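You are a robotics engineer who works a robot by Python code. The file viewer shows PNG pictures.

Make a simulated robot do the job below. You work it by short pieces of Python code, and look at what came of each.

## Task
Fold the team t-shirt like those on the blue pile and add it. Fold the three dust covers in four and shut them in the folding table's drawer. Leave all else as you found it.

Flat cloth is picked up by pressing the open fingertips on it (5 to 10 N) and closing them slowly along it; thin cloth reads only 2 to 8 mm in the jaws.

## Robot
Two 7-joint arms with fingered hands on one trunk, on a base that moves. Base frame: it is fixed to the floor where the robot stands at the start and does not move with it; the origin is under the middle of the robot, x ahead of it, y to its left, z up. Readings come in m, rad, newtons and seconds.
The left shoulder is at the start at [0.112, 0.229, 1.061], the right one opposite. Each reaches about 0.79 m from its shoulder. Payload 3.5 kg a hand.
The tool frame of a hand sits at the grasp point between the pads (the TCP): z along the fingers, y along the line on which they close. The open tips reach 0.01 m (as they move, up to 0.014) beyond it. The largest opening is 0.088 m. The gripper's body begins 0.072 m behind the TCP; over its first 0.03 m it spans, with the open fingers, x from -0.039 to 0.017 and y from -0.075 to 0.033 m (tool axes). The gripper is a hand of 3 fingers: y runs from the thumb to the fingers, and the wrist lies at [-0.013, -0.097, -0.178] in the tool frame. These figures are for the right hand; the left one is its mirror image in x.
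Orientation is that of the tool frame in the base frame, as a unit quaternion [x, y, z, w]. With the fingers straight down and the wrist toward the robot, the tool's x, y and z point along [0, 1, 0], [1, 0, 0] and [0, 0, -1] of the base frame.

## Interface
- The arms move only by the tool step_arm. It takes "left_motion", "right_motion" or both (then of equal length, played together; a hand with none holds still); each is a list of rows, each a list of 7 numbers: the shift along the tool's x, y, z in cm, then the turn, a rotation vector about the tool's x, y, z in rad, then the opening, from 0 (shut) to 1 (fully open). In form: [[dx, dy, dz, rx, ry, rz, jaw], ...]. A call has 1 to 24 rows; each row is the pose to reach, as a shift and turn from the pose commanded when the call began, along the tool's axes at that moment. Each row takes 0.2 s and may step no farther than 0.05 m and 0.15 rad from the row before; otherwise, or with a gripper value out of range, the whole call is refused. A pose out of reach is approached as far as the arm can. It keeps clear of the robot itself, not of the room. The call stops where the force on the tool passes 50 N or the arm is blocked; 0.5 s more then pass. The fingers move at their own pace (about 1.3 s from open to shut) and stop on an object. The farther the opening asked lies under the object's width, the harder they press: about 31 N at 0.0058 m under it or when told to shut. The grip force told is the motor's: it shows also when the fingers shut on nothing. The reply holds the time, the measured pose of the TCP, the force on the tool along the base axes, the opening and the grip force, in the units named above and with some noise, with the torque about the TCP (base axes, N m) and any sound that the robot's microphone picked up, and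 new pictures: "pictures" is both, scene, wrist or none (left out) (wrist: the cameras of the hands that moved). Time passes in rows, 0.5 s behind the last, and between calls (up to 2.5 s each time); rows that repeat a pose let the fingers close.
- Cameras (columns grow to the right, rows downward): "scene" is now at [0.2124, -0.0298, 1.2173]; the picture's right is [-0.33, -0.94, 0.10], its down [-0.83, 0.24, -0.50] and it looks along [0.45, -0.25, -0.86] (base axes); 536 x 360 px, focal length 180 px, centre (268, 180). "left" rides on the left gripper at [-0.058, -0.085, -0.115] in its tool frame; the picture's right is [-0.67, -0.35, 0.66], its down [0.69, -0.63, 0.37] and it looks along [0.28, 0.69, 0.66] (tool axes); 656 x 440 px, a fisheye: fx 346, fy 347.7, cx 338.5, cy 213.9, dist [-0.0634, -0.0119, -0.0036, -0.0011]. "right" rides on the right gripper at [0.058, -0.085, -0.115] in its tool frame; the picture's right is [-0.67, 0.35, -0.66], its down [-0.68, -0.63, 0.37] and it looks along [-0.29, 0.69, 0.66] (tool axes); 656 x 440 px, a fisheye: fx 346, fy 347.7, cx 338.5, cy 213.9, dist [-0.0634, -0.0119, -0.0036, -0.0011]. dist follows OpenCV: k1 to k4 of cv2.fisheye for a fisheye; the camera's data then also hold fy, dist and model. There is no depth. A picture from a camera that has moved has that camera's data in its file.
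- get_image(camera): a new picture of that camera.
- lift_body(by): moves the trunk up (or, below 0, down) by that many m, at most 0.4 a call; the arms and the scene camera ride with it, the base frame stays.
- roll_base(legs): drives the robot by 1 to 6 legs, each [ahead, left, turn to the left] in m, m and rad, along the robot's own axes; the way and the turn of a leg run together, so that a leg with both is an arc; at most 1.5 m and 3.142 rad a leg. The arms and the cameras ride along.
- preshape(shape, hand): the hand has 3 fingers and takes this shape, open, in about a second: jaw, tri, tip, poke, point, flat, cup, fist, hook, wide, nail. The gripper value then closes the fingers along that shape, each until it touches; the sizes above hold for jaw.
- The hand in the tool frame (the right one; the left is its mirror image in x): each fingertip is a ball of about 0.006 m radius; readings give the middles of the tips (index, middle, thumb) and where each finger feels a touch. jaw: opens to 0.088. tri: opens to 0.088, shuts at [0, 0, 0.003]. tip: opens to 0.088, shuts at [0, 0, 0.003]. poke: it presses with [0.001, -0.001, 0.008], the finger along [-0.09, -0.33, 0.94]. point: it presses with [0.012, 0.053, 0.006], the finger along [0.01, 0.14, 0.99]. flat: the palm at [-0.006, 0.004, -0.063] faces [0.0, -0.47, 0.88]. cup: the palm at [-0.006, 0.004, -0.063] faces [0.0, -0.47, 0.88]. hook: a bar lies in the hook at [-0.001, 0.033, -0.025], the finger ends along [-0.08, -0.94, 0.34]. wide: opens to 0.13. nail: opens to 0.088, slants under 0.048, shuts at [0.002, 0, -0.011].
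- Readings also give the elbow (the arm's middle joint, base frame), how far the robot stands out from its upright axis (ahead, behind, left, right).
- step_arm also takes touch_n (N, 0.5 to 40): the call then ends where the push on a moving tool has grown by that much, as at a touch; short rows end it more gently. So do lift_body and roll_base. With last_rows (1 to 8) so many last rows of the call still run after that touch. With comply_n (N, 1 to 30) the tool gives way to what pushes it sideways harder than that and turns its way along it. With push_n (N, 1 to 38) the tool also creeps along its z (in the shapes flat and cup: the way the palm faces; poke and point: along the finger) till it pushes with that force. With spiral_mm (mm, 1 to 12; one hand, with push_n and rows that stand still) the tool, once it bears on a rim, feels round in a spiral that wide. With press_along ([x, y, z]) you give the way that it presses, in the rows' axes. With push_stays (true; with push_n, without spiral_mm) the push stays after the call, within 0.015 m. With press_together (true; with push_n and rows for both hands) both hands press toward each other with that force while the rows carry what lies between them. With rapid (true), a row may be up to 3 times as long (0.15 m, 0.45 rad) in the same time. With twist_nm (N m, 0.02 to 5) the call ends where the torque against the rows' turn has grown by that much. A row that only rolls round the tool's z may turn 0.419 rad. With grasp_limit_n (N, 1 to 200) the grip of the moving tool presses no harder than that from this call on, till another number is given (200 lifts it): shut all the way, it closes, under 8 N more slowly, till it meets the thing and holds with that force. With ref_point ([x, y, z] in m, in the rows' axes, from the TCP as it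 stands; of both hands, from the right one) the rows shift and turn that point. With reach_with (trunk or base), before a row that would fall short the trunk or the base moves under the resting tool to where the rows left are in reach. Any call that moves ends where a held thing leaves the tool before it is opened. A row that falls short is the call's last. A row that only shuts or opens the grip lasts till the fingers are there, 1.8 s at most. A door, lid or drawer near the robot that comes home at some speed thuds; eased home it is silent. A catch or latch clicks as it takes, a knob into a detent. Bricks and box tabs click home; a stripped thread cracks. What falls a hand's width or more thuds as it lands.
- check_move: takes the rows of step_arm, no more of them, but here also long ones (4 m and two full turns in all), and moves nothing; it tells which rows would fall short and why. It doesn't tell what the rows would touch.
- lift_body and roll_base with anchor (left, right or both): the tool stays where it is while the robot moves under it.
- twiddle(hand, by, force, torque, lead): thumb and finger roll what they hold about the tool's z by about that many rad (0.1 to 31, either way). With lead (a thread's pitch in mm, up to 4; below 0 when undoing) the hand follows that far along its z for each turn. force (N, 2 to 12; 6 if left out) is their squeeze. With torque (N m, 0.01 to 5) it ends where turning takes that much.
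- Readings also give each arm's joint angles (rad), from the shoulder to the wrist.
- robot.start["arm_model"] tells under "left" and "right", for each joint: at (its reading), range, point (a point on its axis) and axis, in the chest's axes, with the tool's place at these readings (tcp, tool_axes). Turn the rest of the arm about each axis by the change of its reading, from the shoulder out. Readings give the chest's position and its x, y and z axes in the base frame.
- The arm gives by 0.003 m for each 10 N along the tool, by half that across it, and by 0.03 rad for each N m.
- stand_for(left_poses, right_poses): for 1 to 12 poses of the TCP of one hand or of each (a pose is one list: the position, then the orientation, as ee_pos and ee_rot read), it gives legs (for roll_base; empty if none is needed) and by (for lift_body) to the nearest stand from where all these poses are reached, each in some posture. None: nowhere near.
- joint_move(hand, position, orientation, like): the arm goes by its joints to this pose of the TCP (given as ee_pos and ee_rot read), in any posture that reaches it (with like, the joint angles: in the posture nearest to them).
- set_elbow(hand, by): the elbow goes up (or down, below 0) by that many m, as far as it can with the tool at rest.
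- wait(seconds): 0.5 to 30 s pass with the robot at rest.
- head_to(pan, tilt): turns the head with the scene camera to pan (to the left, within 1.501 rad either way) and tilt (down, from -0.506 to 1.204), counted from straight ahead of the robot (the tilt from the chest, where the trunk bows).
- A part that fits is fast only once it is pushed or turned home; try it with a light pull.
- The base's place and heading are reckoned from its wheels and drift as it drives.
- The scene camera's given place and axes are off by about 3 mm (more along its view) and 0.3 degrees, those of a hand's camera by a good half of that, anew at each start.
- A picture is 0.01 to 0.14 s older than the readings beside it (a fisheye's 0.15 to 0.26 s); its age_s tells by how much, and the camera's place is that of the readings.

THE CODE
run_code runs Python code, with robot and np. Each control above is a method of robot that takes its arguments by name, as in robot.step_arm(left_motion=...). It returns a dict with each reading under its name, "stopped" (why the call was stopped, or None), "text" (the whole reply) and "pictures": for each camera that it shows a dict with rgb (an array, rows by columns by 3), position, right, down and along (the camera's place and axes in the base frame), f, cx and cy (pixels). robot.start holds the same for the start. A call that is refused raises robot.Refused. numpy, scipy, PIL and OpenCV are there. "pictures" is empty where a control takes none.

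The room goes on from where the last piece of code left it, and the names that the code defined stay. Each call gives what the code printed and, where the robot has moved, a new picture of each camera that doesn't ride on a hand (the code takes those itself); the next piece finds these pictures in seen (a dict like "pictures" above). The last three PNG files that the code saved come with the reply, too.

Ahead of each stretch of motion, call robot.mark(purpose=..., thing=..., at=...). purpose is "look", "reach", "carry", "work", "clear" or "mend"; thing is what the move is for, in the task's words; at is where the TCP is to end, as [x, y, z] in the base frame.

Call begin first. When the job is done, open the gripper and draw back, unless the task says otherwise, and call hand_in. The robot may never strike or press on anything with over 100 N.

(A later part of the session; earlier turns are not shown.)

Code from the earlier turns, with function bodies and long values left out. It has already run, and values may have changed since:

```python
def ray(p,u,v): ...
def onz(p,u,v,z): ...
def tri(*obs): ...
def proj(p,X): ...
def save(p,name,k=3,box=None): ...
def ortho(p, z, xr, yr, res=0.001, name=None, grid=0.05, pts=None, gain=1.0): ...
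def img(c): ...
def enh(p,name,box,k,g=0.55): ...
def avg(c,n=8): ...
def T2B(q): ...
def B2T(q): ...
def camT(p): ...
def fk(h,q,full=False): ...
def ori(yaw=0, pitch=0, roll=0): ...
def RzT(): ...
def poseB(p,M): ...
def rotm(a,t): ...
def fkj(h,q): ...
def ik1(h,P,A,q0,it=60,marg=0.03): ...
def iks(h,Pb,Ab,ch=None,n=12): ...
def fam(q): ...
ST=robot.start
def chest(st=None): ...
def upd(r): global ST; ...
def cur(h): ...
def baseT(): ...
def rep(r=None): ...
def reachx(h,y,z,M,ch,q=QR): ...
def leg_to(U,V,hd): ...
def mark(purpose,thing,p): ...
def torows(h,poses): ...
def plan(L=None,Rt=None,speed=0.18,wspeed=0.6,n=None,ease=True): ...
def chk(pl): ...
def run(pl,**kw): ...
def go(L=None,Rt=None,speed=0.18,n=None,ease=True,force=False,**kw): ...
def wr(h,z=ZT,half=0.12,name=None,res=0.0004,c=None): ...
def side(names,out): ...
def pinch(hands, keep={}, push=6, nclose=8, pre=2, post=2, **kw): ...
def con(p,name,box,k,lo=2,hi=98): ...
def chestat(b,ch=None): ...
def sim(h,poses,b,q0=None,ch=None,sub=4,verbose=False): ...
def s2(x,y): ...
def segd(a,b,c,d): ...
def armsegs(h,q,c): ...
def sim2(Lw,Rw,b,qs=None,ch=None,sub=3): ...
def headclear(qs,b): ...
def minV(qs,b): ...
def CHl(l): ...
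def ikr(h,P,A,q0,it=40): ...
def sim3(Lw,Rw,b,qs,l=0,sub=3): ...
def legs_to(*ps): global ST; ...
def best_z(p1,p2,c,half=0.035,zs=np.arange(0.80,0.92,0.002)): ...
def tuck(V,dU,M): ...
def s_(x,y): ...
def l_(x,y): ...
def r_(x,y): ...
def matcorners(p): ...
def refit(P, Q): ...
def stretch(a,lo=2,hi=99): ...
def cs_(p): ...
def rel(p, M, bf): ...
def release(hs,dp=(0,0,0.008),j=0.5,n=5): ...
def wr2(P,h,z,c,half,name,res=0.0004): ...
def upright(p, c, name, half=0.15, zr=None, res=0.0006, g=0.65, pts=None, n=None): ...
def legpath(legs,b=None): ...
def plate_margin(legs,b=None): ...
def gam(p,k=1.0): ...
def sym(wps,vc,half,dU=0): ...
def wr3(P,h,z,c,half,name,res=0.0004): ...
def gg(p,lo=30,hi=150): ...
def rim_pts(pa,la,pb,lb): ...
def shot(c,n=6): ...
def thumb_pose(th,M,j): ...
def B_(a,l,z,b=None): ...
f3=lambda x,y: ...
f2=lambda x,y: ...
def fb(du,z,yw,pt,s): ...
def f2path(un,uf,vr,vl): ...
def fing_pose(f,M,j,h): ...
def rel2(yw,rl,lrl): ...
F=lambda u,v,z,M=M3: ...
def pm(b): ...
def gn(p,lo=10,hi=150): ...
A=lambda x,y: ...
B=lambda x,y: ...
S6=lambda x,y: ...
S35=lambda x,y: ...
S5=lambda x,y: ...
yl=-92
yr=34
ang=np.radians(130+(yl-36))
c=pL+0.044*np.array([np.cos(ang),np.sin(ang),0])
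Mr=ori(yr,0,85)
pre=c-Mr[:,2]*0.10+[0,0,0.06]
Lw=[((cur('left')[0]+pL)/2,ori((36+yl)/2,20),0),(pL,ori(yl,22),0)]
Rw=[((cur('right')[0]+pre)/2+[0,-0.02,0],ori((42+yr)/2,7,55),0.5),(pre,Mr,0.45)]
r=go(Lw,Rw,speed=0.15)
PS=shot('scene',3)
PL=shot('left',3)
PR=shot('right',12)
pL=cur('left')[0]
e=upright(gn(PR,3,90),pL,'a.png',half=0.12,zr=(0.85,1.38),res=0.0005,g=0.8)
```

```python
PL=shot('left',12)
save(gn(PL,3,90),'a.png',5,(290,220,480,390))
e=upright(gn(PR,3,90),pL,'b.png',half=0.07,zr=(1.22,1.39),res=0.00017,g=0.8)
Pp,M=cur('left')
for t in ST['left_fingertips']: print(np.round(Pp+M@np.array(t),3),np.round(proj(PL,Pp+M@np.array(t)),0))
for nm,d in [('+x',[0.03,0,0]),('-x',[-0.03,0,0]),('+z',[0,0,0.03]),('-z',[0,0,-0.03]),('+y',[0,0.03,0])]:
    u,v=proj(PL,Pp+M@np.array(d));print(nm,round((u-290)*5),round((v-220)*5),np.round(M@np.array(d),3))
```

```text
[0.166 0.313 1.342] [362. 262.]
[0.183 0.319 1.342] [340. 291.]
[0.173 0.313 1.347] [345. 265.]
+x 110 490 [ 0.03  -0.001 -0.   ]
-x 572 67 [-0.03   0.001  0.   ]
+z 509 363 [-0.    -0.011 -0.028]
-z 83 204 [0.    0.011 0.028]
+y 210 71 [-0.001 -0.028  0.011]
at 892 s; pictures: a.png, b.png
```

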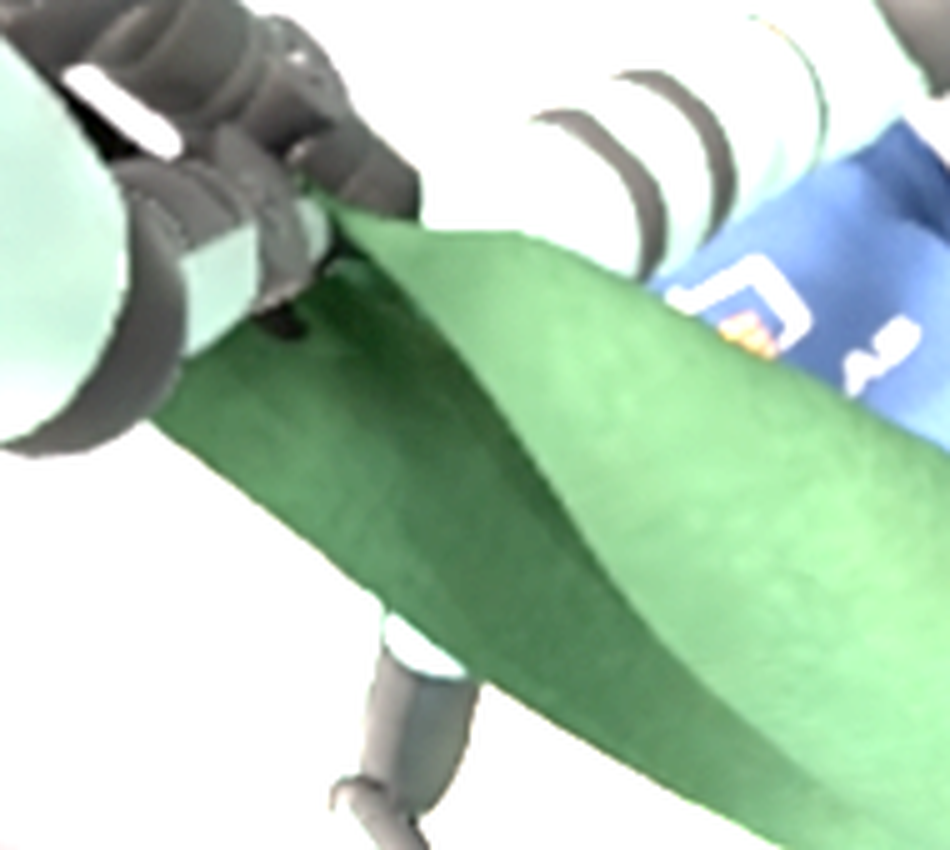

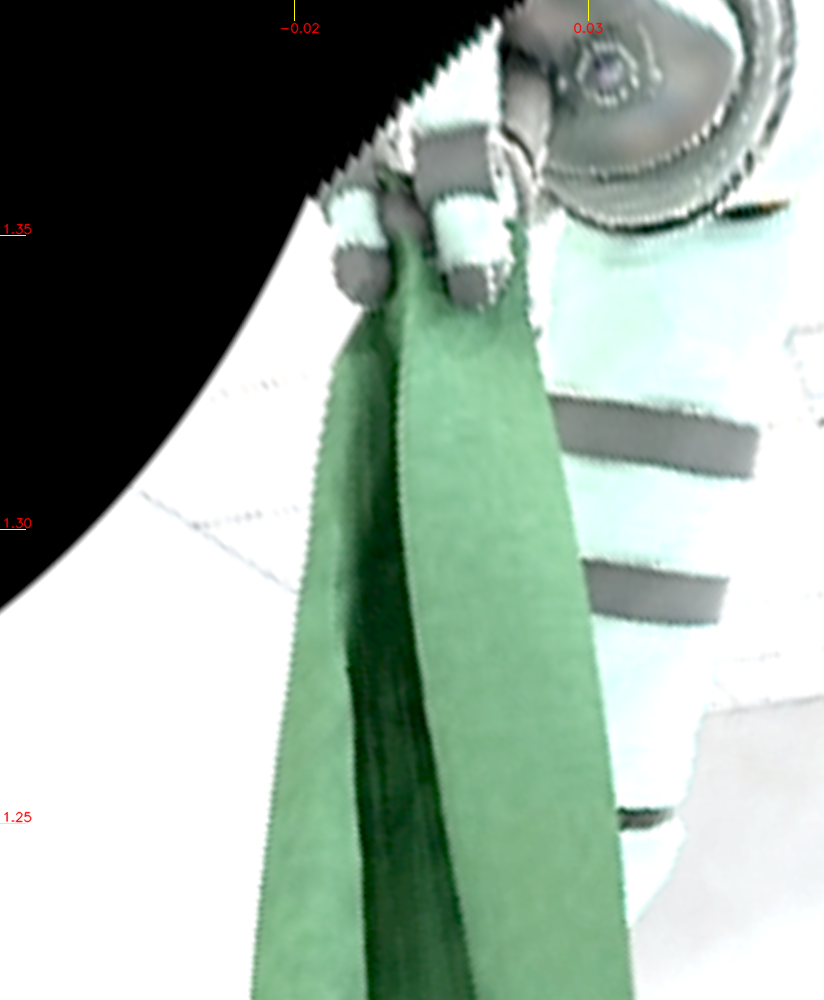

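```python
PR1=PR
for z in (1.02,1.03,1.04,1.05): print(z,np.round(onz(PR,328,389.4,z),3),'inner tip',np.round(onz(PR,200+820/5,290+655/5,z-0.02),3),'far',np.round(onz(PR,200+615/5,290+548/5,z-0.03),3))
for uv in [(328,389.4),(312,374.5),(295,363),(274,353.6),(200+610/5,290+497/5),(200+490/5,290+410/5)]:
    o,d=ray(PR,*uv);print(uv,np.round(np.degrees(np.arctan2(d[1],d[0])),1),np.round(np.degrees(np.arcsin(d[2])),1))
Pp,M=cur('right')
for t in ST['right_fingertips']: print(np.round(Pp+M@np.array(t),3),np.round(proj(PR,Pp+M@np.array(t)),0))
print(np.round(onz(PS,553/2,513/2,0.98),3),np.round(onz(PS,553/2,513/2,0.9),3))
```

```text
1.02 [0.214 0.328 1.02 ] inner tip [0.216 0.289 1.   ] far [0.195 0.357 0.99 ]
1.03 [0.216 0.316 1.03 ] inner tip [0.218 0.28  1.01 ] far [0.198 0.346 1.   ]
1.04 [0.219 0.304 1.04 ] inner tip [0.221 0.271 1.02 ] far [0.201 0.334 1.01 ]
1.05 [0.222 0.292 1.05 ] inner tip [0.223 0.262 1.03 ] far [0.205 0.322 1.02 ]
(328, 389.4) 102.7 -39.0
(312, 374.5) 102.0 -35.4
(295, 363) 102.2 -32.1
(274, 353.6) 103.2 -28.5
(322.0, 389.4) 103.4 -38.2
(298.0, 372.0) 103.3 -33.4
[0.294 0.256 1.146] [333. 233.]
[0.295 0.255 1.133] [351. 250.]
[0.251 0.227 1.141] [295. 324.]
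[0.104 0.265 0.98 ] [0.148 0.261 0.9  ]
at 892 s; pictures: none, as the robot has not moved
```

```python
pL,ML=cur('left')
for dz,pt in [(0.085,22),(0.085,26),(0.085,30),(0.06,22),(0.04,22)]:
    pl=plan([(pL+[0,0,dz],ori(-92,pt),0)],None,speed=0.1);print(dz,pt,chk(pl)[:300])
```

```text
0.085 22 left hand would fall short: row 4, 5, 6 (row 4: the arm is stretched; short by 0.019 m and 0.0 rad; the last pose is in reach with the trunk moved by 0.15 m; with reach_with the robot looks for a place from which the rows are in reach)
0.085 26 left hand would fall short: row 4, 5, 6 (row 4: the arm is stretched; short by 0.013 m and 0.017 rad; the last pose is in reach with the trunk moved by 0.15 m; with reach_with the robot looks for a place from which the rows are in reach)
0.085 30 left hand would fall short: row 4, 5, 6 (row 4: the arm is stretched; short by 0.003 m and 0.0 rad; the last pose is in reach with the trunk moved by 0.15 m; with reach_with the robot looks for a place from which the rows are in reach)
0.06 22 left hand would fall short: row 4, 5 (row 4: the arm is stretched; short by 0.011 m and 0.0 rad; the last pose is in reach with the trunk moved by 0.1 m; with reach_with the robot looks for a place from which the rows are in reach)
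0.04 22 every row is in reach
at 892 s; pictures: scene
```

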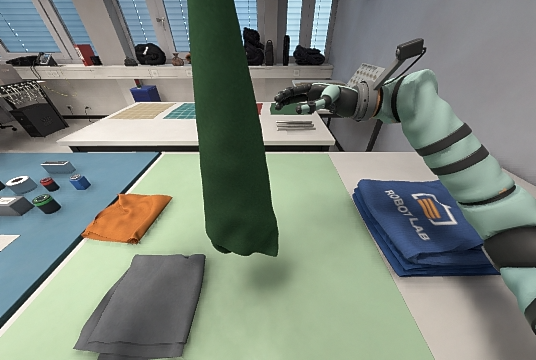

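```python
mark('reach','green dust cover',cur('right')[0])
r=upd(robot.lift_body(by=0.085,anchor='right'));rep(r)
PR=shot('right',2);PR=shot('right',1);PR2=shot('right',10);pL=cur('left')[0]
e=upright(gn(PR2,3,90),pL,'a.png',half=0.12,zr=(1.0,1.40),res=0.0004,g=0.8);print(e,PR2['position'])
save(gn(PR2,3,90),'b.png',4,(150,200,400,440))
```

```text
t 893.5 stopped: None | base [-0.286  0.281 -0.216]
  left [0.1733 0.321  1.4272] yaw -92 z [-0.02 -0.37 -0.93] F [-0.8, -0.6, 0.3] open 0.0 grip 30.6 q [ 2.25  0.64 -0.39  0.69  2.78 -2.29  0.37] el [0.04 0.54 1.32]
  right [0.2737 0.2385 1.14  ] yaw 34 z [-0.56  0.82 -0.09] F [-0.3, -0.1, 0.4] open 0.0398 grip 0.1 q [ 1.21  0.73 -0.47  1.36  2.6  -1.22  0.86] el [ 0.05 -0.09  1.04]
[0.9257 0.3782 0.    ] [0.2642 0.0984 1.2076]
at 894 s; pictures: scene, a.png, b.png
```

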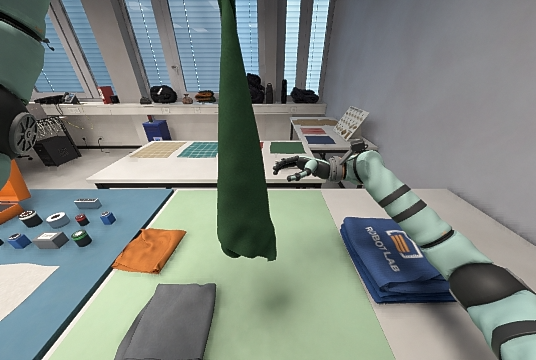

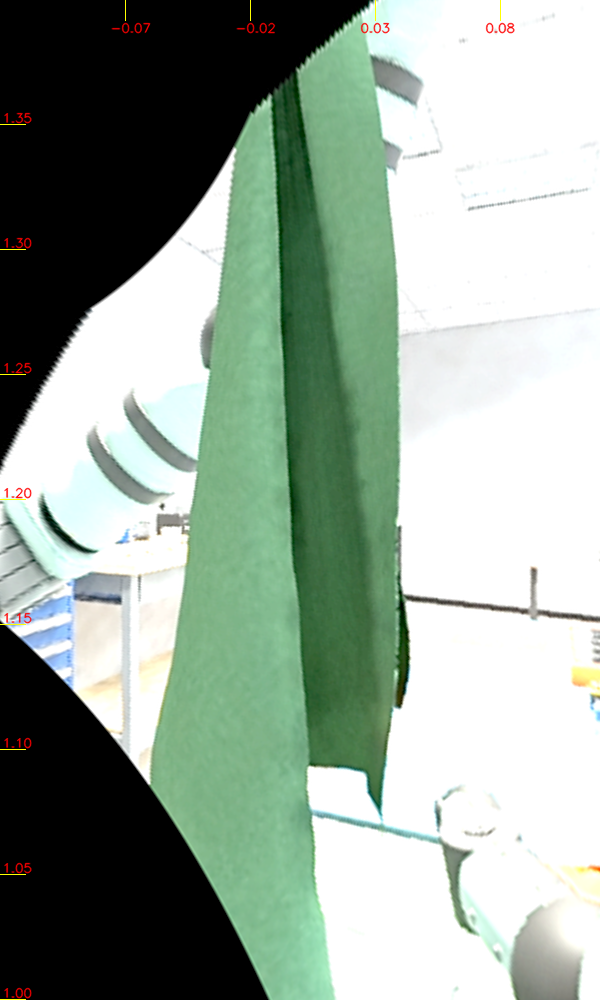

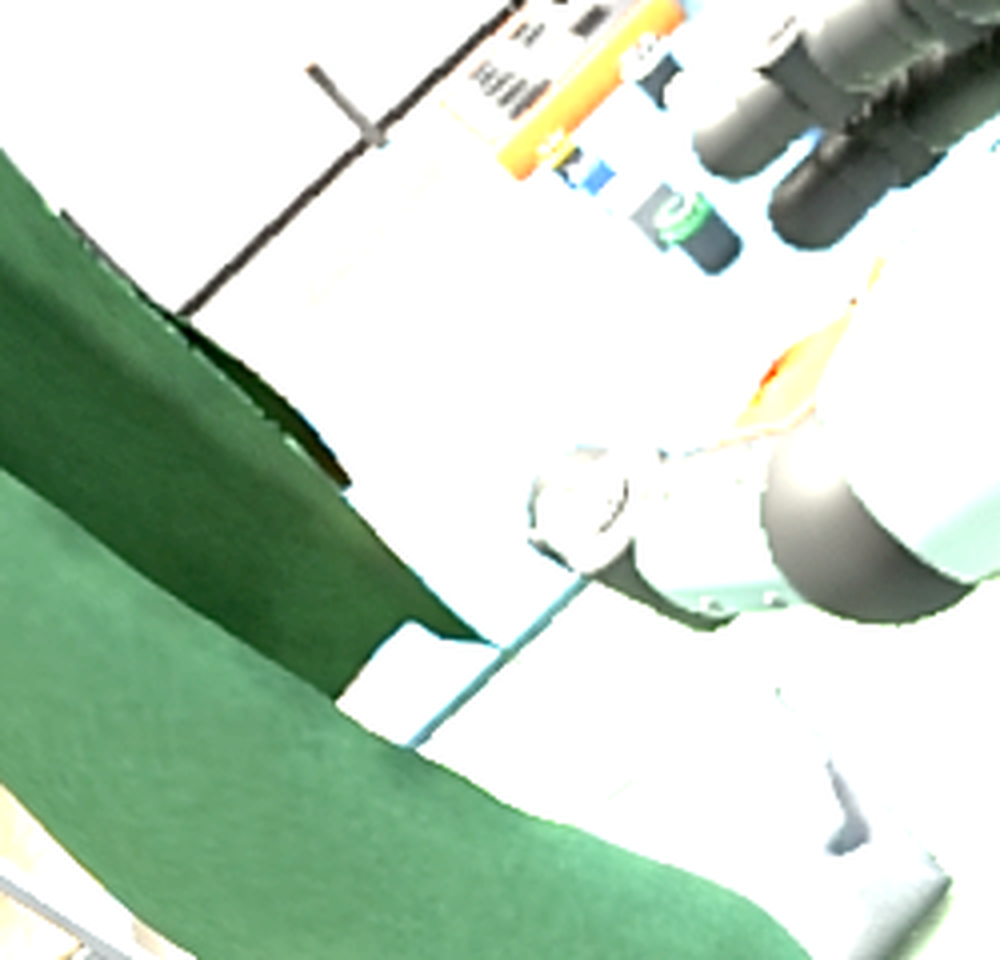

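```python
PR1s=dict(PR1);PR1s['position']=PR1['position']+np.array([0.0011,-0.0003,0.0847])
oc=tri((PR1s,328,389.4),(PR2,237.3,321.0));it=tri((PR1s,364,421),(PR2,275.8,362.3));fr=tri((PR1s,323,399.6),(PR2,252.5,355.5));f2_=tri((PR1s,296,421),(PR2,234,375.5))
print('outer',oc,'\ninner',it,'\nfar',fr,f2_)
for uv in [(237.3,321),(225,303),(195,279),(236,323),(220,307),(275.8,362.3),(175,256),(150,237)]:
    o,d=ray(PR2,*uv);print(uv,np.round(np.degrees(np.arctan2(d[1],d[0])),1),np.round(np.degrees(np.arcsin(d[2])),1))
```

```text
outer (array([0.2211, 0.2926, 1.1334]), [0.0013, 0.0013]) 
inner (array([0.2222, 0.2657, 1.1099]), [0.001, 0.001]) 
far (array([0.1957, 0.3465, 1.0829]), [0.0031, 0.0031]) (array([0.1581, 0.3653, 1.071 ]), [0.0015, 0.0015])
(237.3, 321) 102.9 -20.5
(225, 303) 101.9 -17.1
(195, 279) 102.4 -10.8
(236, 323) 103.3 -20.5
(220, 307) 103.0 -16.9
(275.8, 362.3) 104.4 -29.5
(175, 256) 102.0 -5.8
(150, 237) 102.9 -0.6
at 894 s; pictures: none, as the robot has not moved
```

```python
Mr=ori(32,0,85);j=0.45
th1=np.array([0.238,0.274,1.138]);th2=np.array([0.212,0.281,1.138])
mark('reach','green dust cover',thumb_pose(th2,Mr,j))
r=go(None,[(thumb_pose(th1,Mr,j),Mr,j),(thumb_pose(th2,Mr,j),Mr,j)],speed=0.04);rep(r)
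Pp,M=cur('right')
for t in ST['right_fingertips']: print(np.round(Pp+M@np.array(t),3))
PR=shot('right',2);PR3=shot('right',6);PS=shot('scene',4)
save(gn(PR3,3,90),'b.png',4,(180,190,430,430));save(gn(PS,5,110),'a.png',6,(210,130,350,280))
```

```text
t 896.9 stopped: None | base [-0.286  0.281 -0.216]
  left [0.172  0.3207 1.4281] yaw -92 z [-0.01 -0.37 -0.93] F [-0.6, 0.2, 0.3] open 0.0 grip 30.6 q [ 2.25  0.64 -0.39  0.69  2.78 -2.29  0.37] el [0.04 0.54 1.32]
  right [0.2343 0.2917 1.1371] yaw 32 z [-0.53  0.85 -0.08] F [0.1, -0.3, 0.8] open 0.0398 grip 0.0 q [ 1.16  0.69 -0.49  1.61  2.32 -0.99  1.01] el [ 0.05 -0.08  1.02]
  >> right joints allow a turn about the tool's z of: [1.571, -1.571]
[0.255 0.308 1.141]
[0.256 0.307 1.128]
[0.211 0.28  1.137]
at 897 s; pictures: scene, b.png, a.png
```

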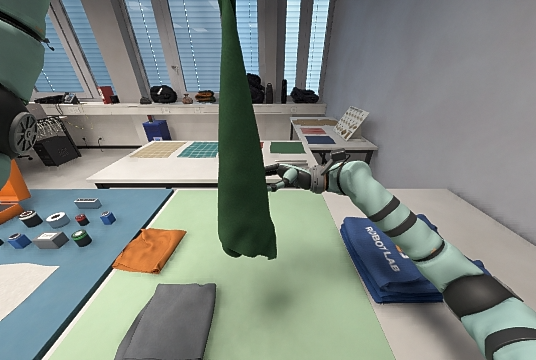

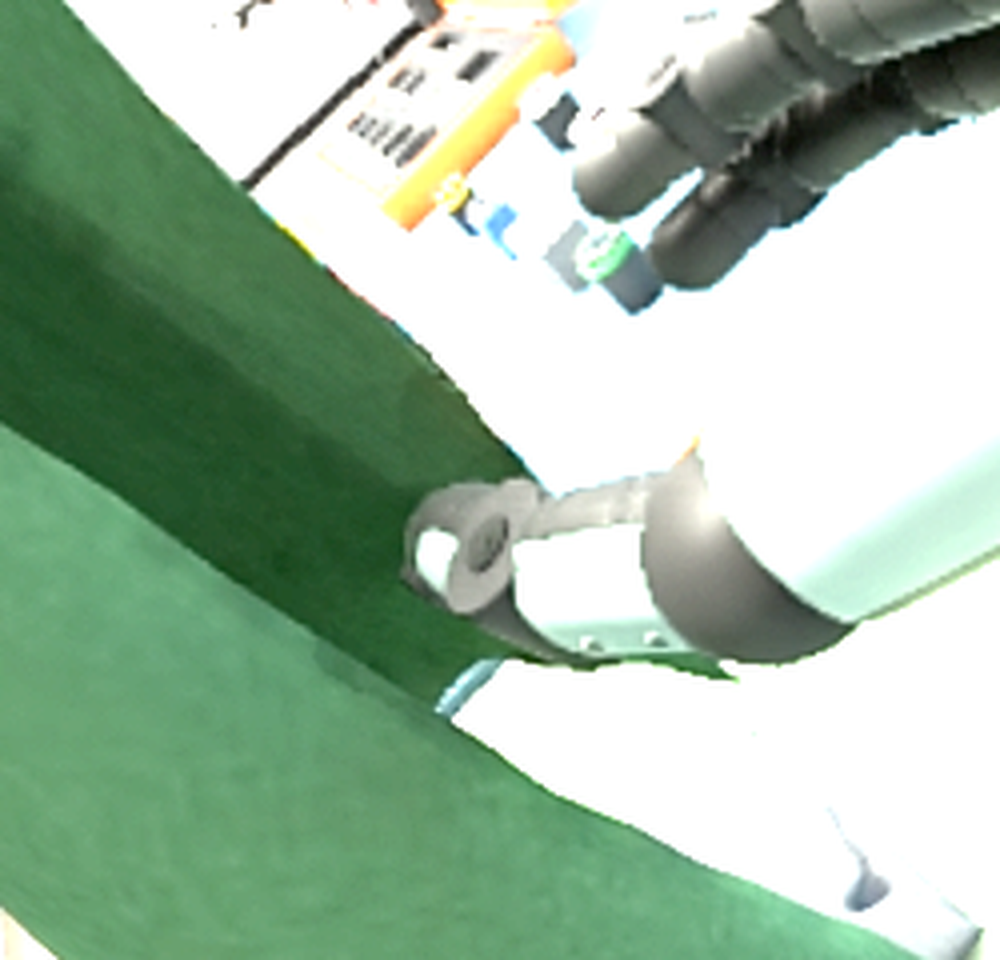

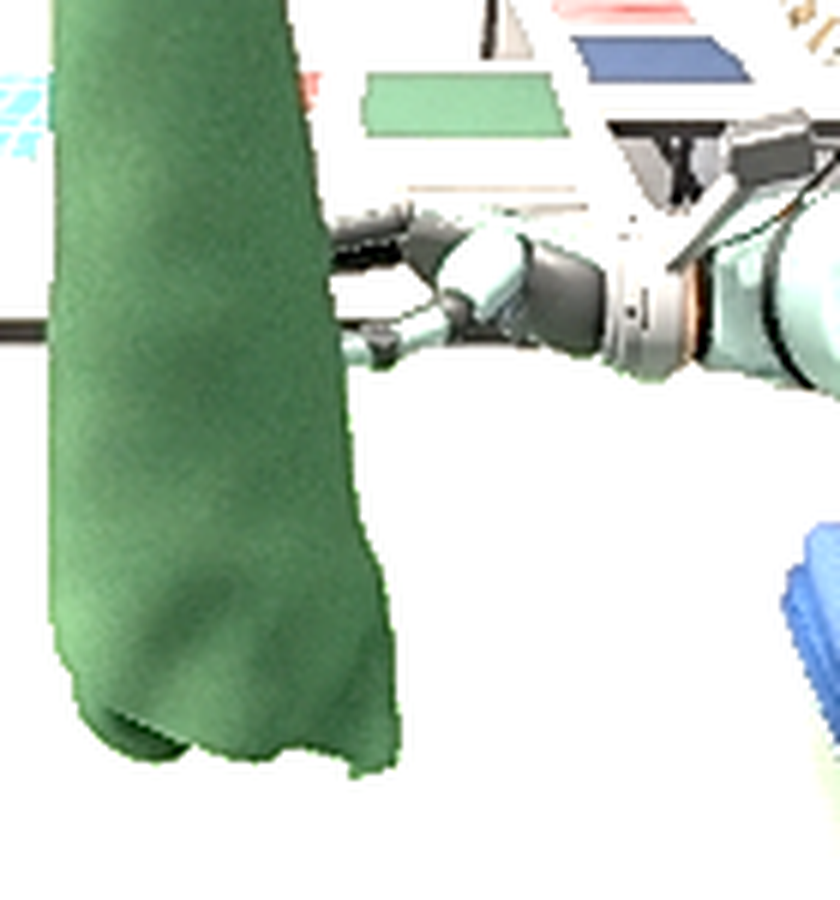

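```python
print(PR3['position'])
for X in [it[0],oc[0]]:
    u,v=proj(PR3,X);print((u-180)*4,(v-190)*4)
def z3(x,y): return (180+x/4,190+y/4)
def z2(x,y): return (150+x/4,200+y/4)
print(tri((PR2,275.8,362.3),(PR3,*z3(737,678))))
edge2=[z2(*p) for p in [(0,150),(60,212),(175,320),(280,425),(345,495),(425,582),(503,649)]]
print(np.round(rim_pts(PR3,[z3(*p) for p in [(150,95),(245,190),(330,275),(420,350),(480,420),(535,478)]],PR2,edge2),3))
save(gn(PR3,3,70),'b.png',9,(240,240,350,340))
```

```text
[0.2213 0.1556 1.2062]
765.5859325846327 674.1240429122888
520.1057167858685 471.66891725842675
(array([0.2196, 0.273 , 1.1058]), [0.0004, 0.0004])
[[0.222 0.284 1.192]
 [0.222 0.285 1.179]
 [0.222 0.284 1.168]
 [0.223 0.279 1.157]
 [0.222 0.279 1.148]
 [0.222 0.277 1.14 ]]
at 897 s; pictures: b.png
```

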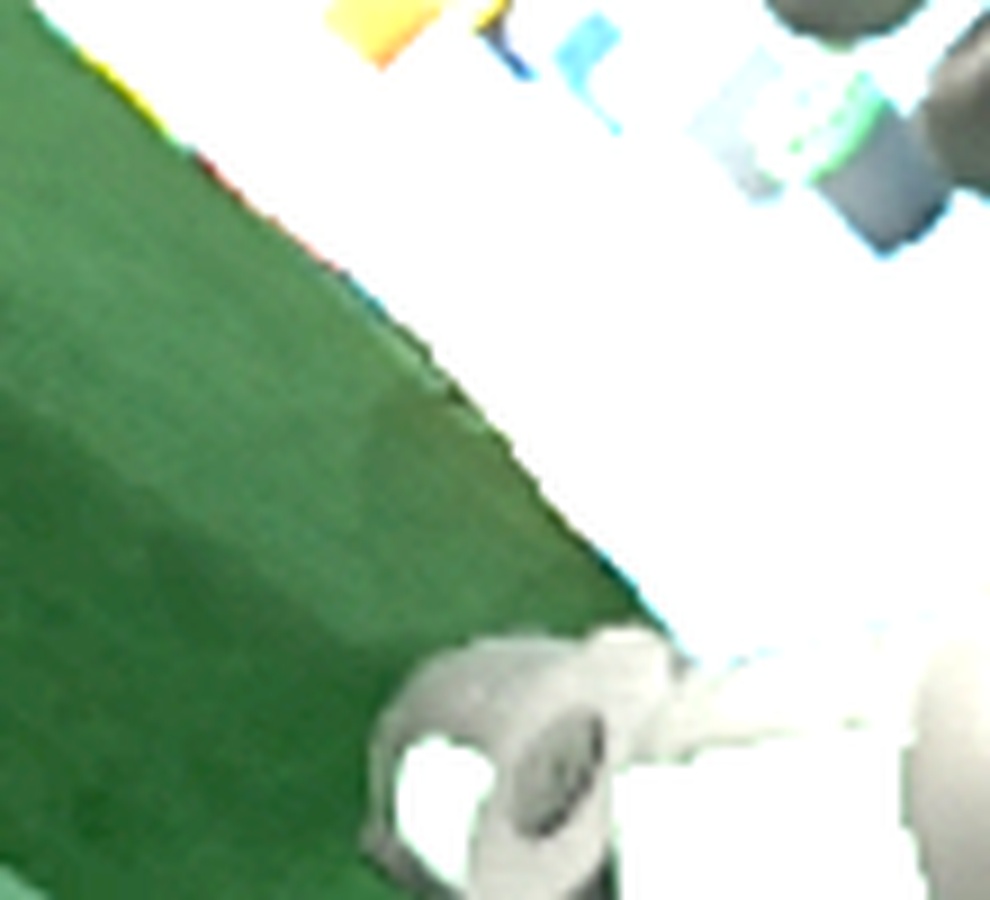

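```python
ths=[(0.214,0.258,1.124),(0.237,0.260,1.112),(0.236,0.297,1.109),(0.205,0.299,1.109)]
mark('mend','green dust cover',thumb_pose(np.array(ths[-1]),Mr,j))
r=go(None,[(thumb_pose(np.array(t),Mr,j),Mr,j) for t in ths],speed=0.045);rep(r)
Pp,M=cur('right')
for t in ST['right_fingertips']: print(np.round(Pp+M@np.array(t),3))
PR=shot('right',2);PR4=shot('right',6);print(PR4['position'])
save(gn(PR4,3,90),'b.png',4,(180,190,430,430))
```

```text
t 900.6 stopped: None | base [-0.286  0.281 -0.216]
  left [0.1719 0.3209 1.4281] yaw -92 z [-0.01 -0.37 -0.93] F [0.5, -0.5, -0.8] open 0.0 grip 31.1 q [ 2.25  0.64 -0.39  0.69  2.78 -2.29  0.37] el [0.04 0.54 1.32]
  right [0.2282 0.3121 1.1129] yaw 32 z [-0.53  0.84 -0.09] F [0.4, -0.8, -0.4] open 0.0398 grip 0.0 q [ 1.12  0.64 -0.52  1.63  2.25 -0.94  0.97] el [ 0.05 -0.07  1.  ]
  >> right joints allow a turn about the tool's z of: [1.571, -1.571]
[0.249 0.329 1.117]
[0.25  0.328 1.104]
[0.205 0.301 1.112]
[0.2147 0.1725 1.1786]
at 901 s; pictures: scene, b.png
```

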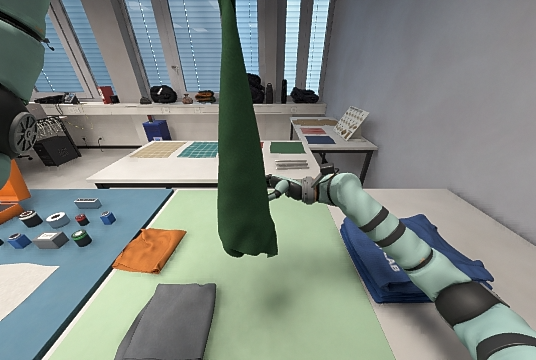

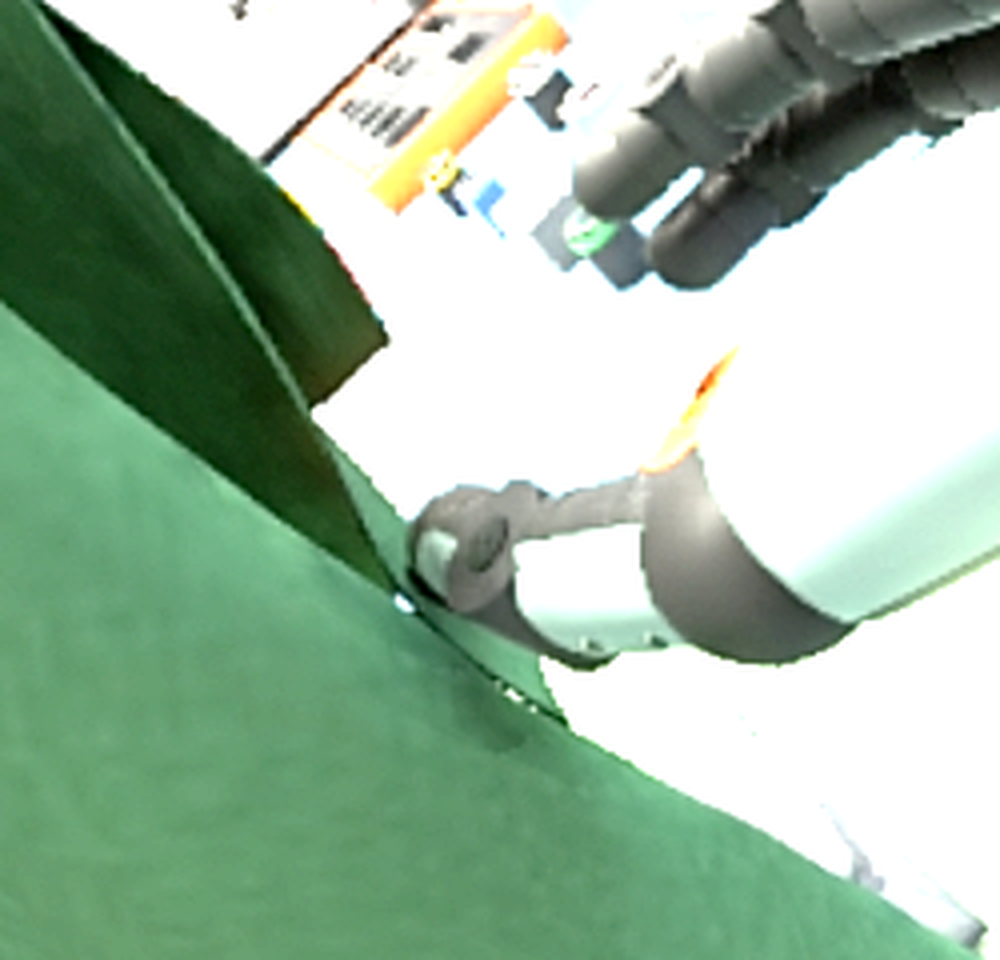

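```python
print(tri((PR4,*z3(389,341)),(PR2,237.3,321.0)),tri((PR4,*z3(389,341)),(PR1s,328,389.4)))
o,d=ray(PR4,*z3(389,341))
for V in (0.29,0.30,0.31,0.32): print(np.round(o+d*(V-o[1])/d[1],3))
for nm,p in [('bottom edge',(312,405)),('edge',(320,240)),('edge',(180,105)),('inner',(310,415)),('inner',(230,280))]:
    o,d=ray(PR4,*z3(*p));print(nm,[np.round(o+d*(V-o[1])/d[1],3).tolist() for V in (0.285,0.30,0.32)])
```

```text
(array([0.2154, 0.3117, 1.1264]), [0.0004, 0.0004]) (array([0.2182, 0.2997, 1.1296]), [0.0032, 0.0032])
[0.215 0.29  1.135]
[0.215 0.3   1.131]
[0.215 0.31  1.127]
[0.215 0.32  1.124]
bottom edge [[0.207, 0.285, 1.138], [0.205, 0.3, 1.132], [0.204, 0.32, 1.125]]
edge [[0.217, 0.285, 1.147], [0.218, 0.3, 1.143], [0.218, 0.32, 1.138]]
edge [[0.216, 0.285, 1.164], [0.217, 0.3, 1.162], [0.217, 0.32, 1.159]]
inner [[0.206, 0.285, 1.137], [0.205, 0.3, 1.132], [0.203, 0.32, 1.124]]
inner [[0.209, 0.285, 1.151], [0.209, 0.3, 1.147], [0.208, 0.32, 1.142]]
at 901 s; pictures: none, as the robot has not moved
```

```python
ths=[(0.199,0.310,1.118),(0.198,0.322,1.147)]
mark('reach','green dust cover',thumb_pose(np.array(ths[-1]),Mr,0.35))
r=go(None,[(thumb_pose(np.array(ths[0]),Mr,0.42),Mr,0.42),(thumb_pose(np.array(ths[1]),Mr,0.35),Mr,0.35)],speed=0.04);rep(r)
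Pp,M=cur('right')
for t in ST['right_fingertips']: print(np.round(Pp+M@np.array(t),3))
PR=shot('right',1);PR5=shot('right',5);print(PR5['position'])
save(gn(PR5,3,90),'b.png',4,(180,170,430,410))
```

```text
t 902.5 stopped: None | base [-0.286  0.281 -0.216]
  left [0.1718 0.321  1.4281] yaw -92 z [-0.01 -0.37 -0.93] F [-0.3, 0.1, -0.7] open 0.0 grip 30.9 q [ 2.25  0.64 -0.39  0.69  2.78 -2.29  0.37] el [0.04 0.54 1.32]
  right [0.2187 0.331  1.1452] yaw 32 z [-0.53  0.84 -0.09] F [0.0, -0.1, 0.7] open 0.0312 grip 0.0 q [ 1.2   0.65 -0.55  1.66  2.2  -0.89  1.08] el [ 0.06 -0.07  1.02]
  >> right joints allow a turn about the tool's z of: [1.571, -1.745]
[0.235 0.345 1.15 ]
[0.235 0.345 1.136]
[0.199 0.322 1.145]
[0.2056 0.1916 1.2127]
at 903 s; pictures: scene, b.png
```

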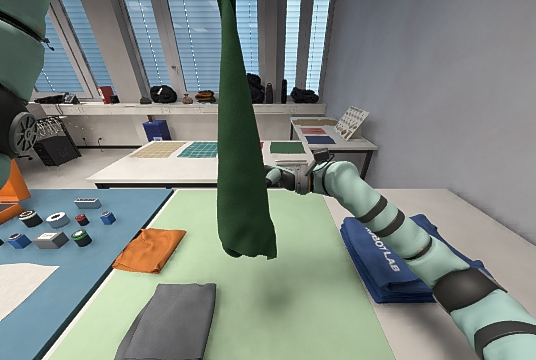

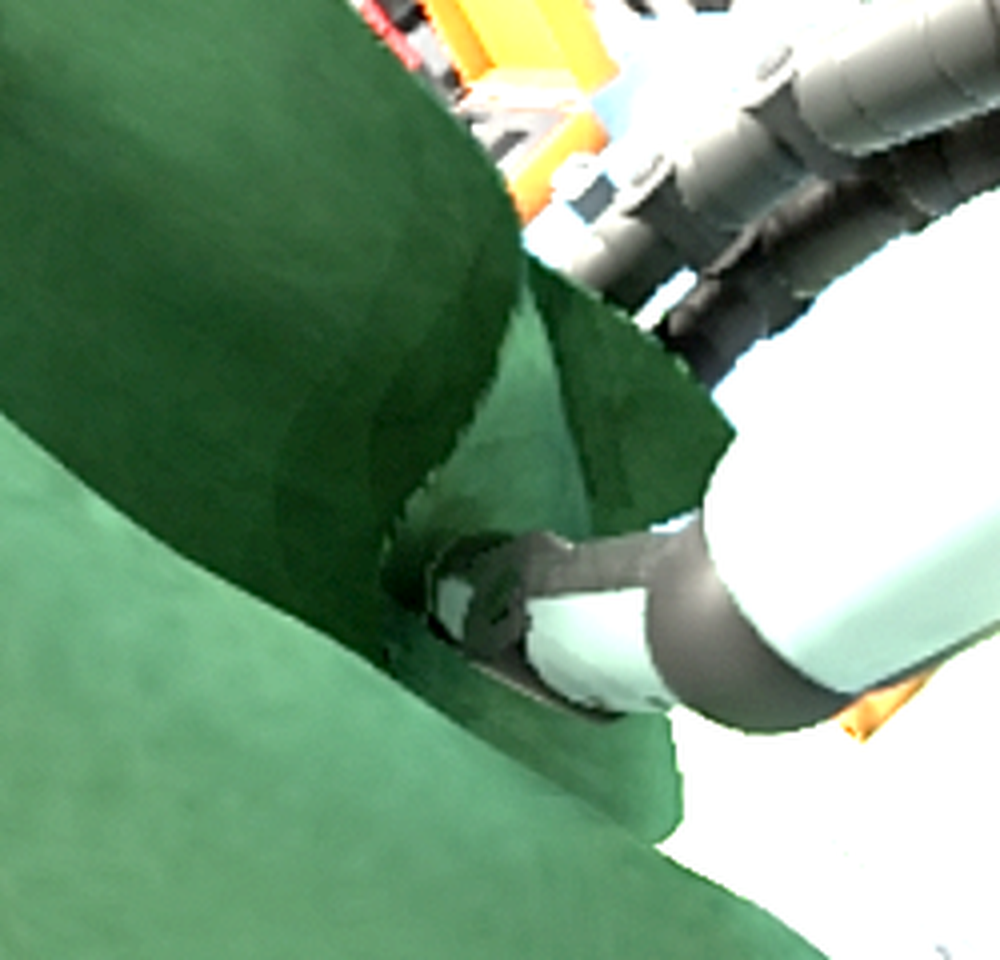

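```python
def z5(x,y): return (180+x/4,170+y/4)
c5=tri((PR4,*z3(389,341)),(PR5,*z5(735,433)));print(c5)
print('tool',np.round(M.T@(c5[0]-Pp),3))
# where the flap's edges cut the tool's y=0 plane
for nm,p in [('corner',(735,433)),('edge',(640,330)),('edge',(530,255)),('bottom',(700,505)),('bottom',(620,535)),('innersil',(590,510)),('innersil',(560,380))]:
    o,d=ray(PR5,*z5(*p));ot=M.T@(o-Pp);dt=M.T@d
    print(nm,[np.round(ot+dt*(y-ot[1])/dt[1],3).tolist() for y in (-0.015,-0.007,0.0,0.007)])
for t in [(0,0,0.003),(0,-0.007,0.003)]:
    u,v=proj(PR5,Pp+M@np.array(t));print((u-180)*4,(v-170)*4)
```

```text
(array([0.2225, 0.3082, 1.1349]), [0.0095, 0.0095])
tool [-0.012 -0.009 -0.02 ]
corner [[0.004, -0.015, -0.038], [-0.002, -0.007, -0.029], [-0.008, 0.0, -0.021], [-0.013, 0.007, -0.013]]
edge [[0.017, -0.015, -0.039], [0.012, -0.007, -0.03], [0.008, 0.0, -0.022], [0.004, 0.007, -0.014]]
edge [[0.027, -0.015, -0.036], [0.024, -0.007, -0.027], [0.021, 0.0, -0.019], [0.018, 0.007, -0.011]]
bottom [[-0.003, -0.015, -0.027], [-0.01, -0.007, -0.017], [-0.016, 0.0, -0.008], [-0.022, 0.007, 0.001]]
bottom [[-0.004, -0.015, -0.015], [-0.011, -0.007, -0.003], [-0.017, 0.0, 0.007], [-0.023, 0.007, 0.017]]
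innersil [[0.0, -0.015, -0.015], [-0.006, -0.007, -0.003], [-0.012, 0.0, 0.007], [-0.018, 0.007, 0.018]]
innersil [[0.016, -0.015, -0.027], [0.011, -0.007, -0.016], [0.007, 0.0, -0.007], [0.002, 0.007, 0.002]]
543.5523505011365 440.36805510542945
519.2174010547451 487.1843748572419
at 903 s; pictures: none, as the robot has not moved
```

```python
Pp,M=cur('right')
tgt=Pp+M@np.array([0.003,0.022,-0.001])
r=go(None,[(tgt,Mr,0.35)],speed=0.04);rep(r)
Pp,M=cur('right')
PR=shot('right',1);PR6=shot('right',5);print(PR6['position'])
save(gn(PR6,3,90),'b.png',4,(180,170,430,410))
```

```text
t 904.5 stopped: None | base [-0.286  0.281 -0.216]
  left [0.1719 0.3211 1.4281] yaw -92 z [-0.01 -0.37 -0.93] F [-0.9, -0.4, -0.6] open 0.0 grip 31.6 q [ 2.25  0.64 -0.39  0.69  2.78 -2.29  0.37] el [0.04 0.54 1.32]
  right [0.2373 0.3427 1.1479] yaw 32 z [-0.53  0.84 -0.08] F [-0.5, -0.5, -0.3] open 0.0315 grip 0.0 q [ 1.25  0.59 -0.56  1.55  2.22 -0.92  1.04] el [ 0.07 -0.05  1.03]
  >> right joints allow a turn about the tool's z of: [1.571, -1.745]
[0.2244 0.2037 1.2155]
at 905 s; pictures: scene, b.png
```

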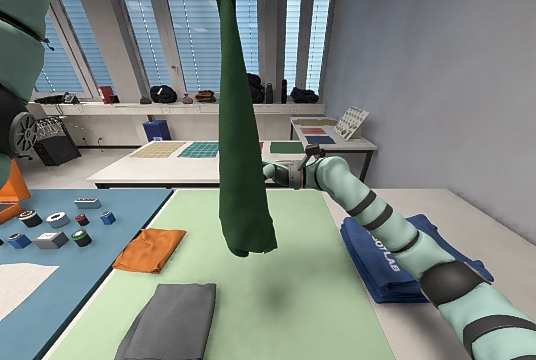

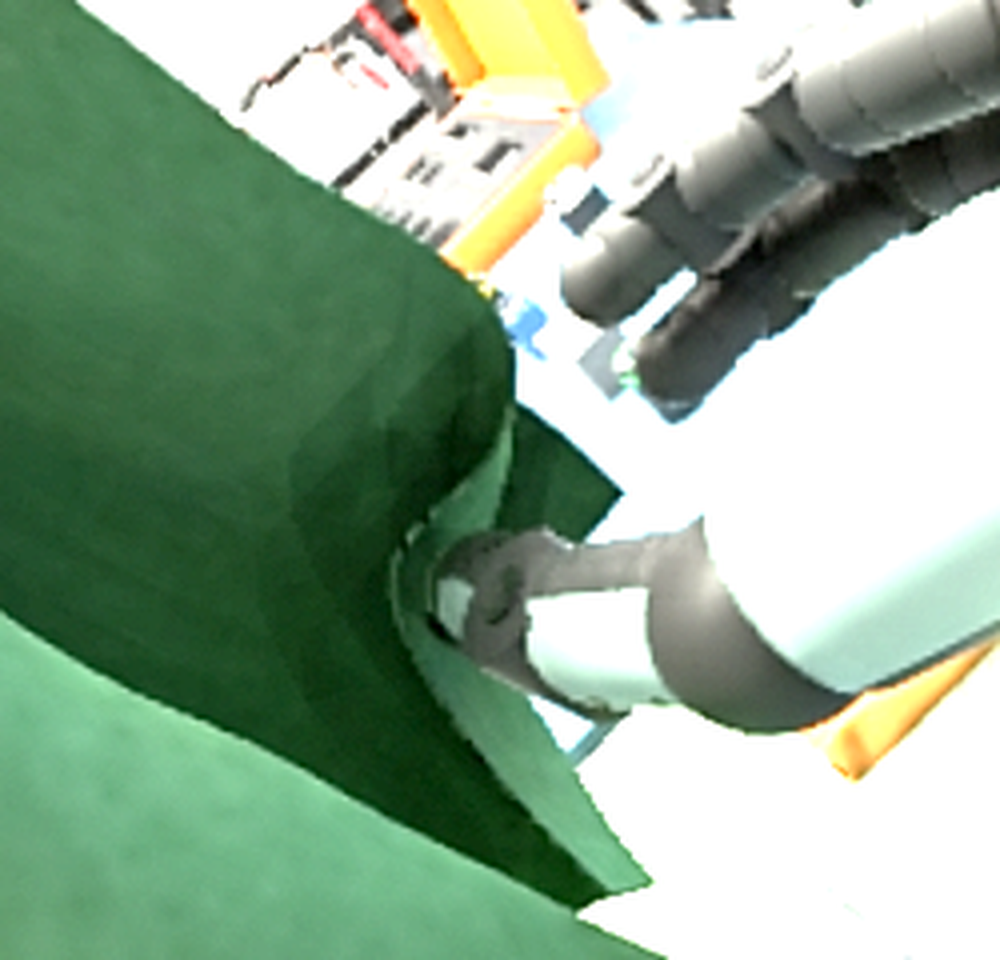

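```python
for nm,p in [('corner',(622,492)),('edge',(515,403)),('bottom',(582,540)),('innersil',(497,520)),('innersil',(514,420))]:
    o,d=ray(PR6,*z5(*p));ot=M.T@(o-Pp);dt=M.T@d
    print(nm,[np.round(ot+dt*(y-ot[1])/dt[1],3).tolist() for y in (-0.022,-0.015,-0.007,0.0,0.007)])
for t in [(0,0,0.003),(0,-0.0157,0.003),(0,-0.0217,0.0025)]:
    u,v=proj(PR6,Pp+M@np.array(t));print((u-180)*4,(v-170)*4)
for X in [(0.2154,0.3117,1.1264),(0.221,0.293,1.133)]: print(np.round(M.T@(np.array(X)-Pp),3))
save(gn(PR6,3,70),'b.png',10,(255,245,355,335))
```

```text
corner [[0.007, -0.022, -0.029], [0.002, -0.015, -0.02], [-0.005, -0.007, -0.009], [-0.01, 0.0, 0.001], [-0.016, 0.007, 0.01]]
edge [[0.02, -0.022, -0.029], [0.015, -0.015, -0.019], [0.011, -0.007, -0.008], [0.006, 0.0, 0.002], [0.002, 0.007, 0.011]]
bottom [[0.003, -0.022, -0.02], [-0.003, -0.015, -0.009], [-0.01, -0.007, 0.003], [-0.016, 0.0, 0.014], [-0.022, 0.007, 0.025]]
innersil [[0.009, -0.022, -0.013], [0.003, -0.015, -0.001], [-0.003, -0.007, 0.012], [-0.009, 0.0, 0.023], [-0.014, 0.007, 0.035]]
innersil [[0.018, -0.022, -0.027], [0.014, -0.015, -0.017], [0.009, -0.007, -0.006], [0.004, 0.0, 0.004], [-0.0, 0.007, 0.014]]
547.6405920689044 440.92667146492136
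491.6569674567004 548.8190392126016
471.5202809819634 592.0052397196077
[-0.023 -0.035 -0.013]
[-0.018 -0.04  -0.032]
at 905 s; pictures: b.png
```

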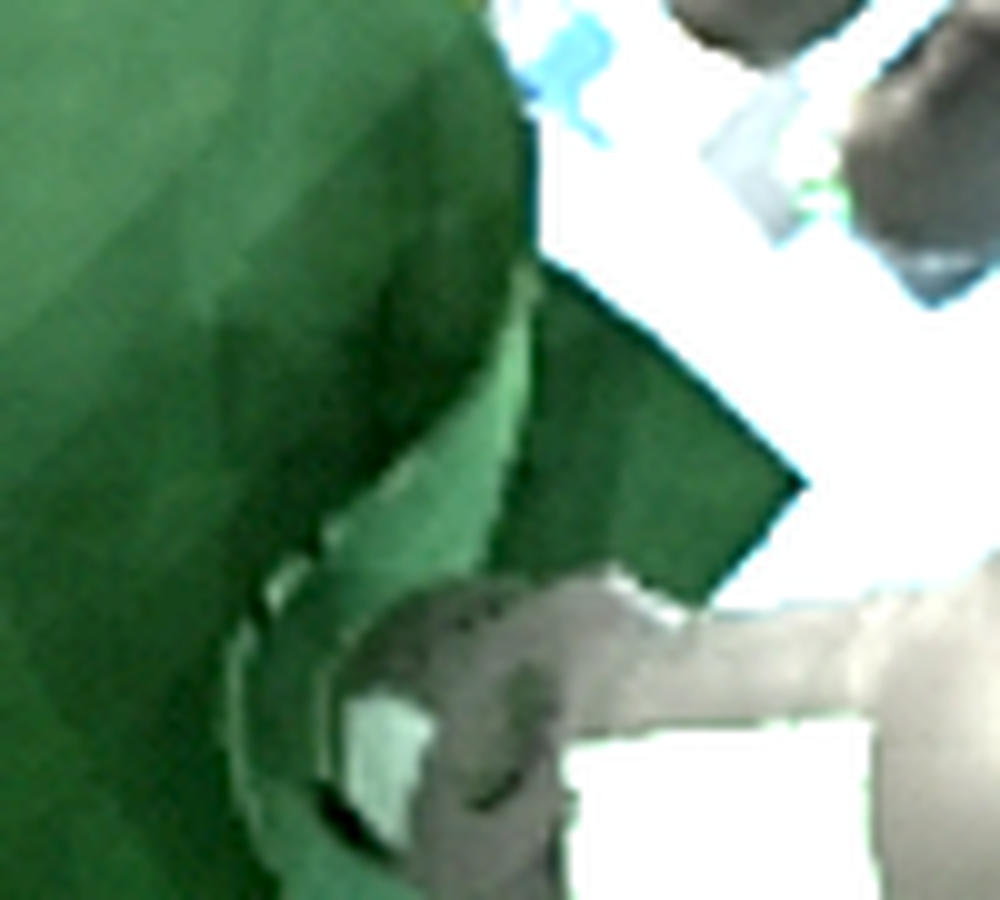

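```python
j=0.42
ths=[(0.226,0.280,1.150),(0.246,0.280,1.185),(0.240,0.316,1.212)]
mark('mend','green dust cover',thumb_pose(np.array(ths[-1]),Mr,j))
r=go(None,[(thumb_pose(np.array(t),Mr,j),Mr,j) for t in ths],speed=0.06);rep(r)
Pp,M=cur('right')
PR=shot('right',3);PR7=shot('right',5);print(PR7['position'])
save(gn(PR7,3,90),'b.png',4,(200,190,450,440));e=upright(gn(PR7,3,90),cur('left')[0],'a.png',half=0.1,zr=(1.05,1.35),res=0.0003,g=0.8)
```

```text
t 908.4 stopped: None | base [-0.286  0.281 -0.216]
  left [0.1719 0.3211 1.4281] yaw -92 z [-0.01 -0.37 -0.93] F [0.4, -0.3, 0.7] open 0.0 grip 30.8 q [ 2.25  0.64 -0.39  0.69  2.78 -2.29  0.37] el [0.04 0.54 1.32]
  right [0.2624 0.3273 1.2097] yaw 32 z [-0.53  0.84 -0.09] F [-0.4, 0.2, -1.0] open 0.0366 grip 0.0 q [ 1.4   0.61 -0.52  1.4   2.33 -1.04  1.08] el [ 0.08 -0.04  1.07]
  >> right joints allow a turn about the tool's z of: [1.396, -1.571]
[0.2471 0.1878 1.2783]
at 910 s; pictures: scene, b.png, a.png
```

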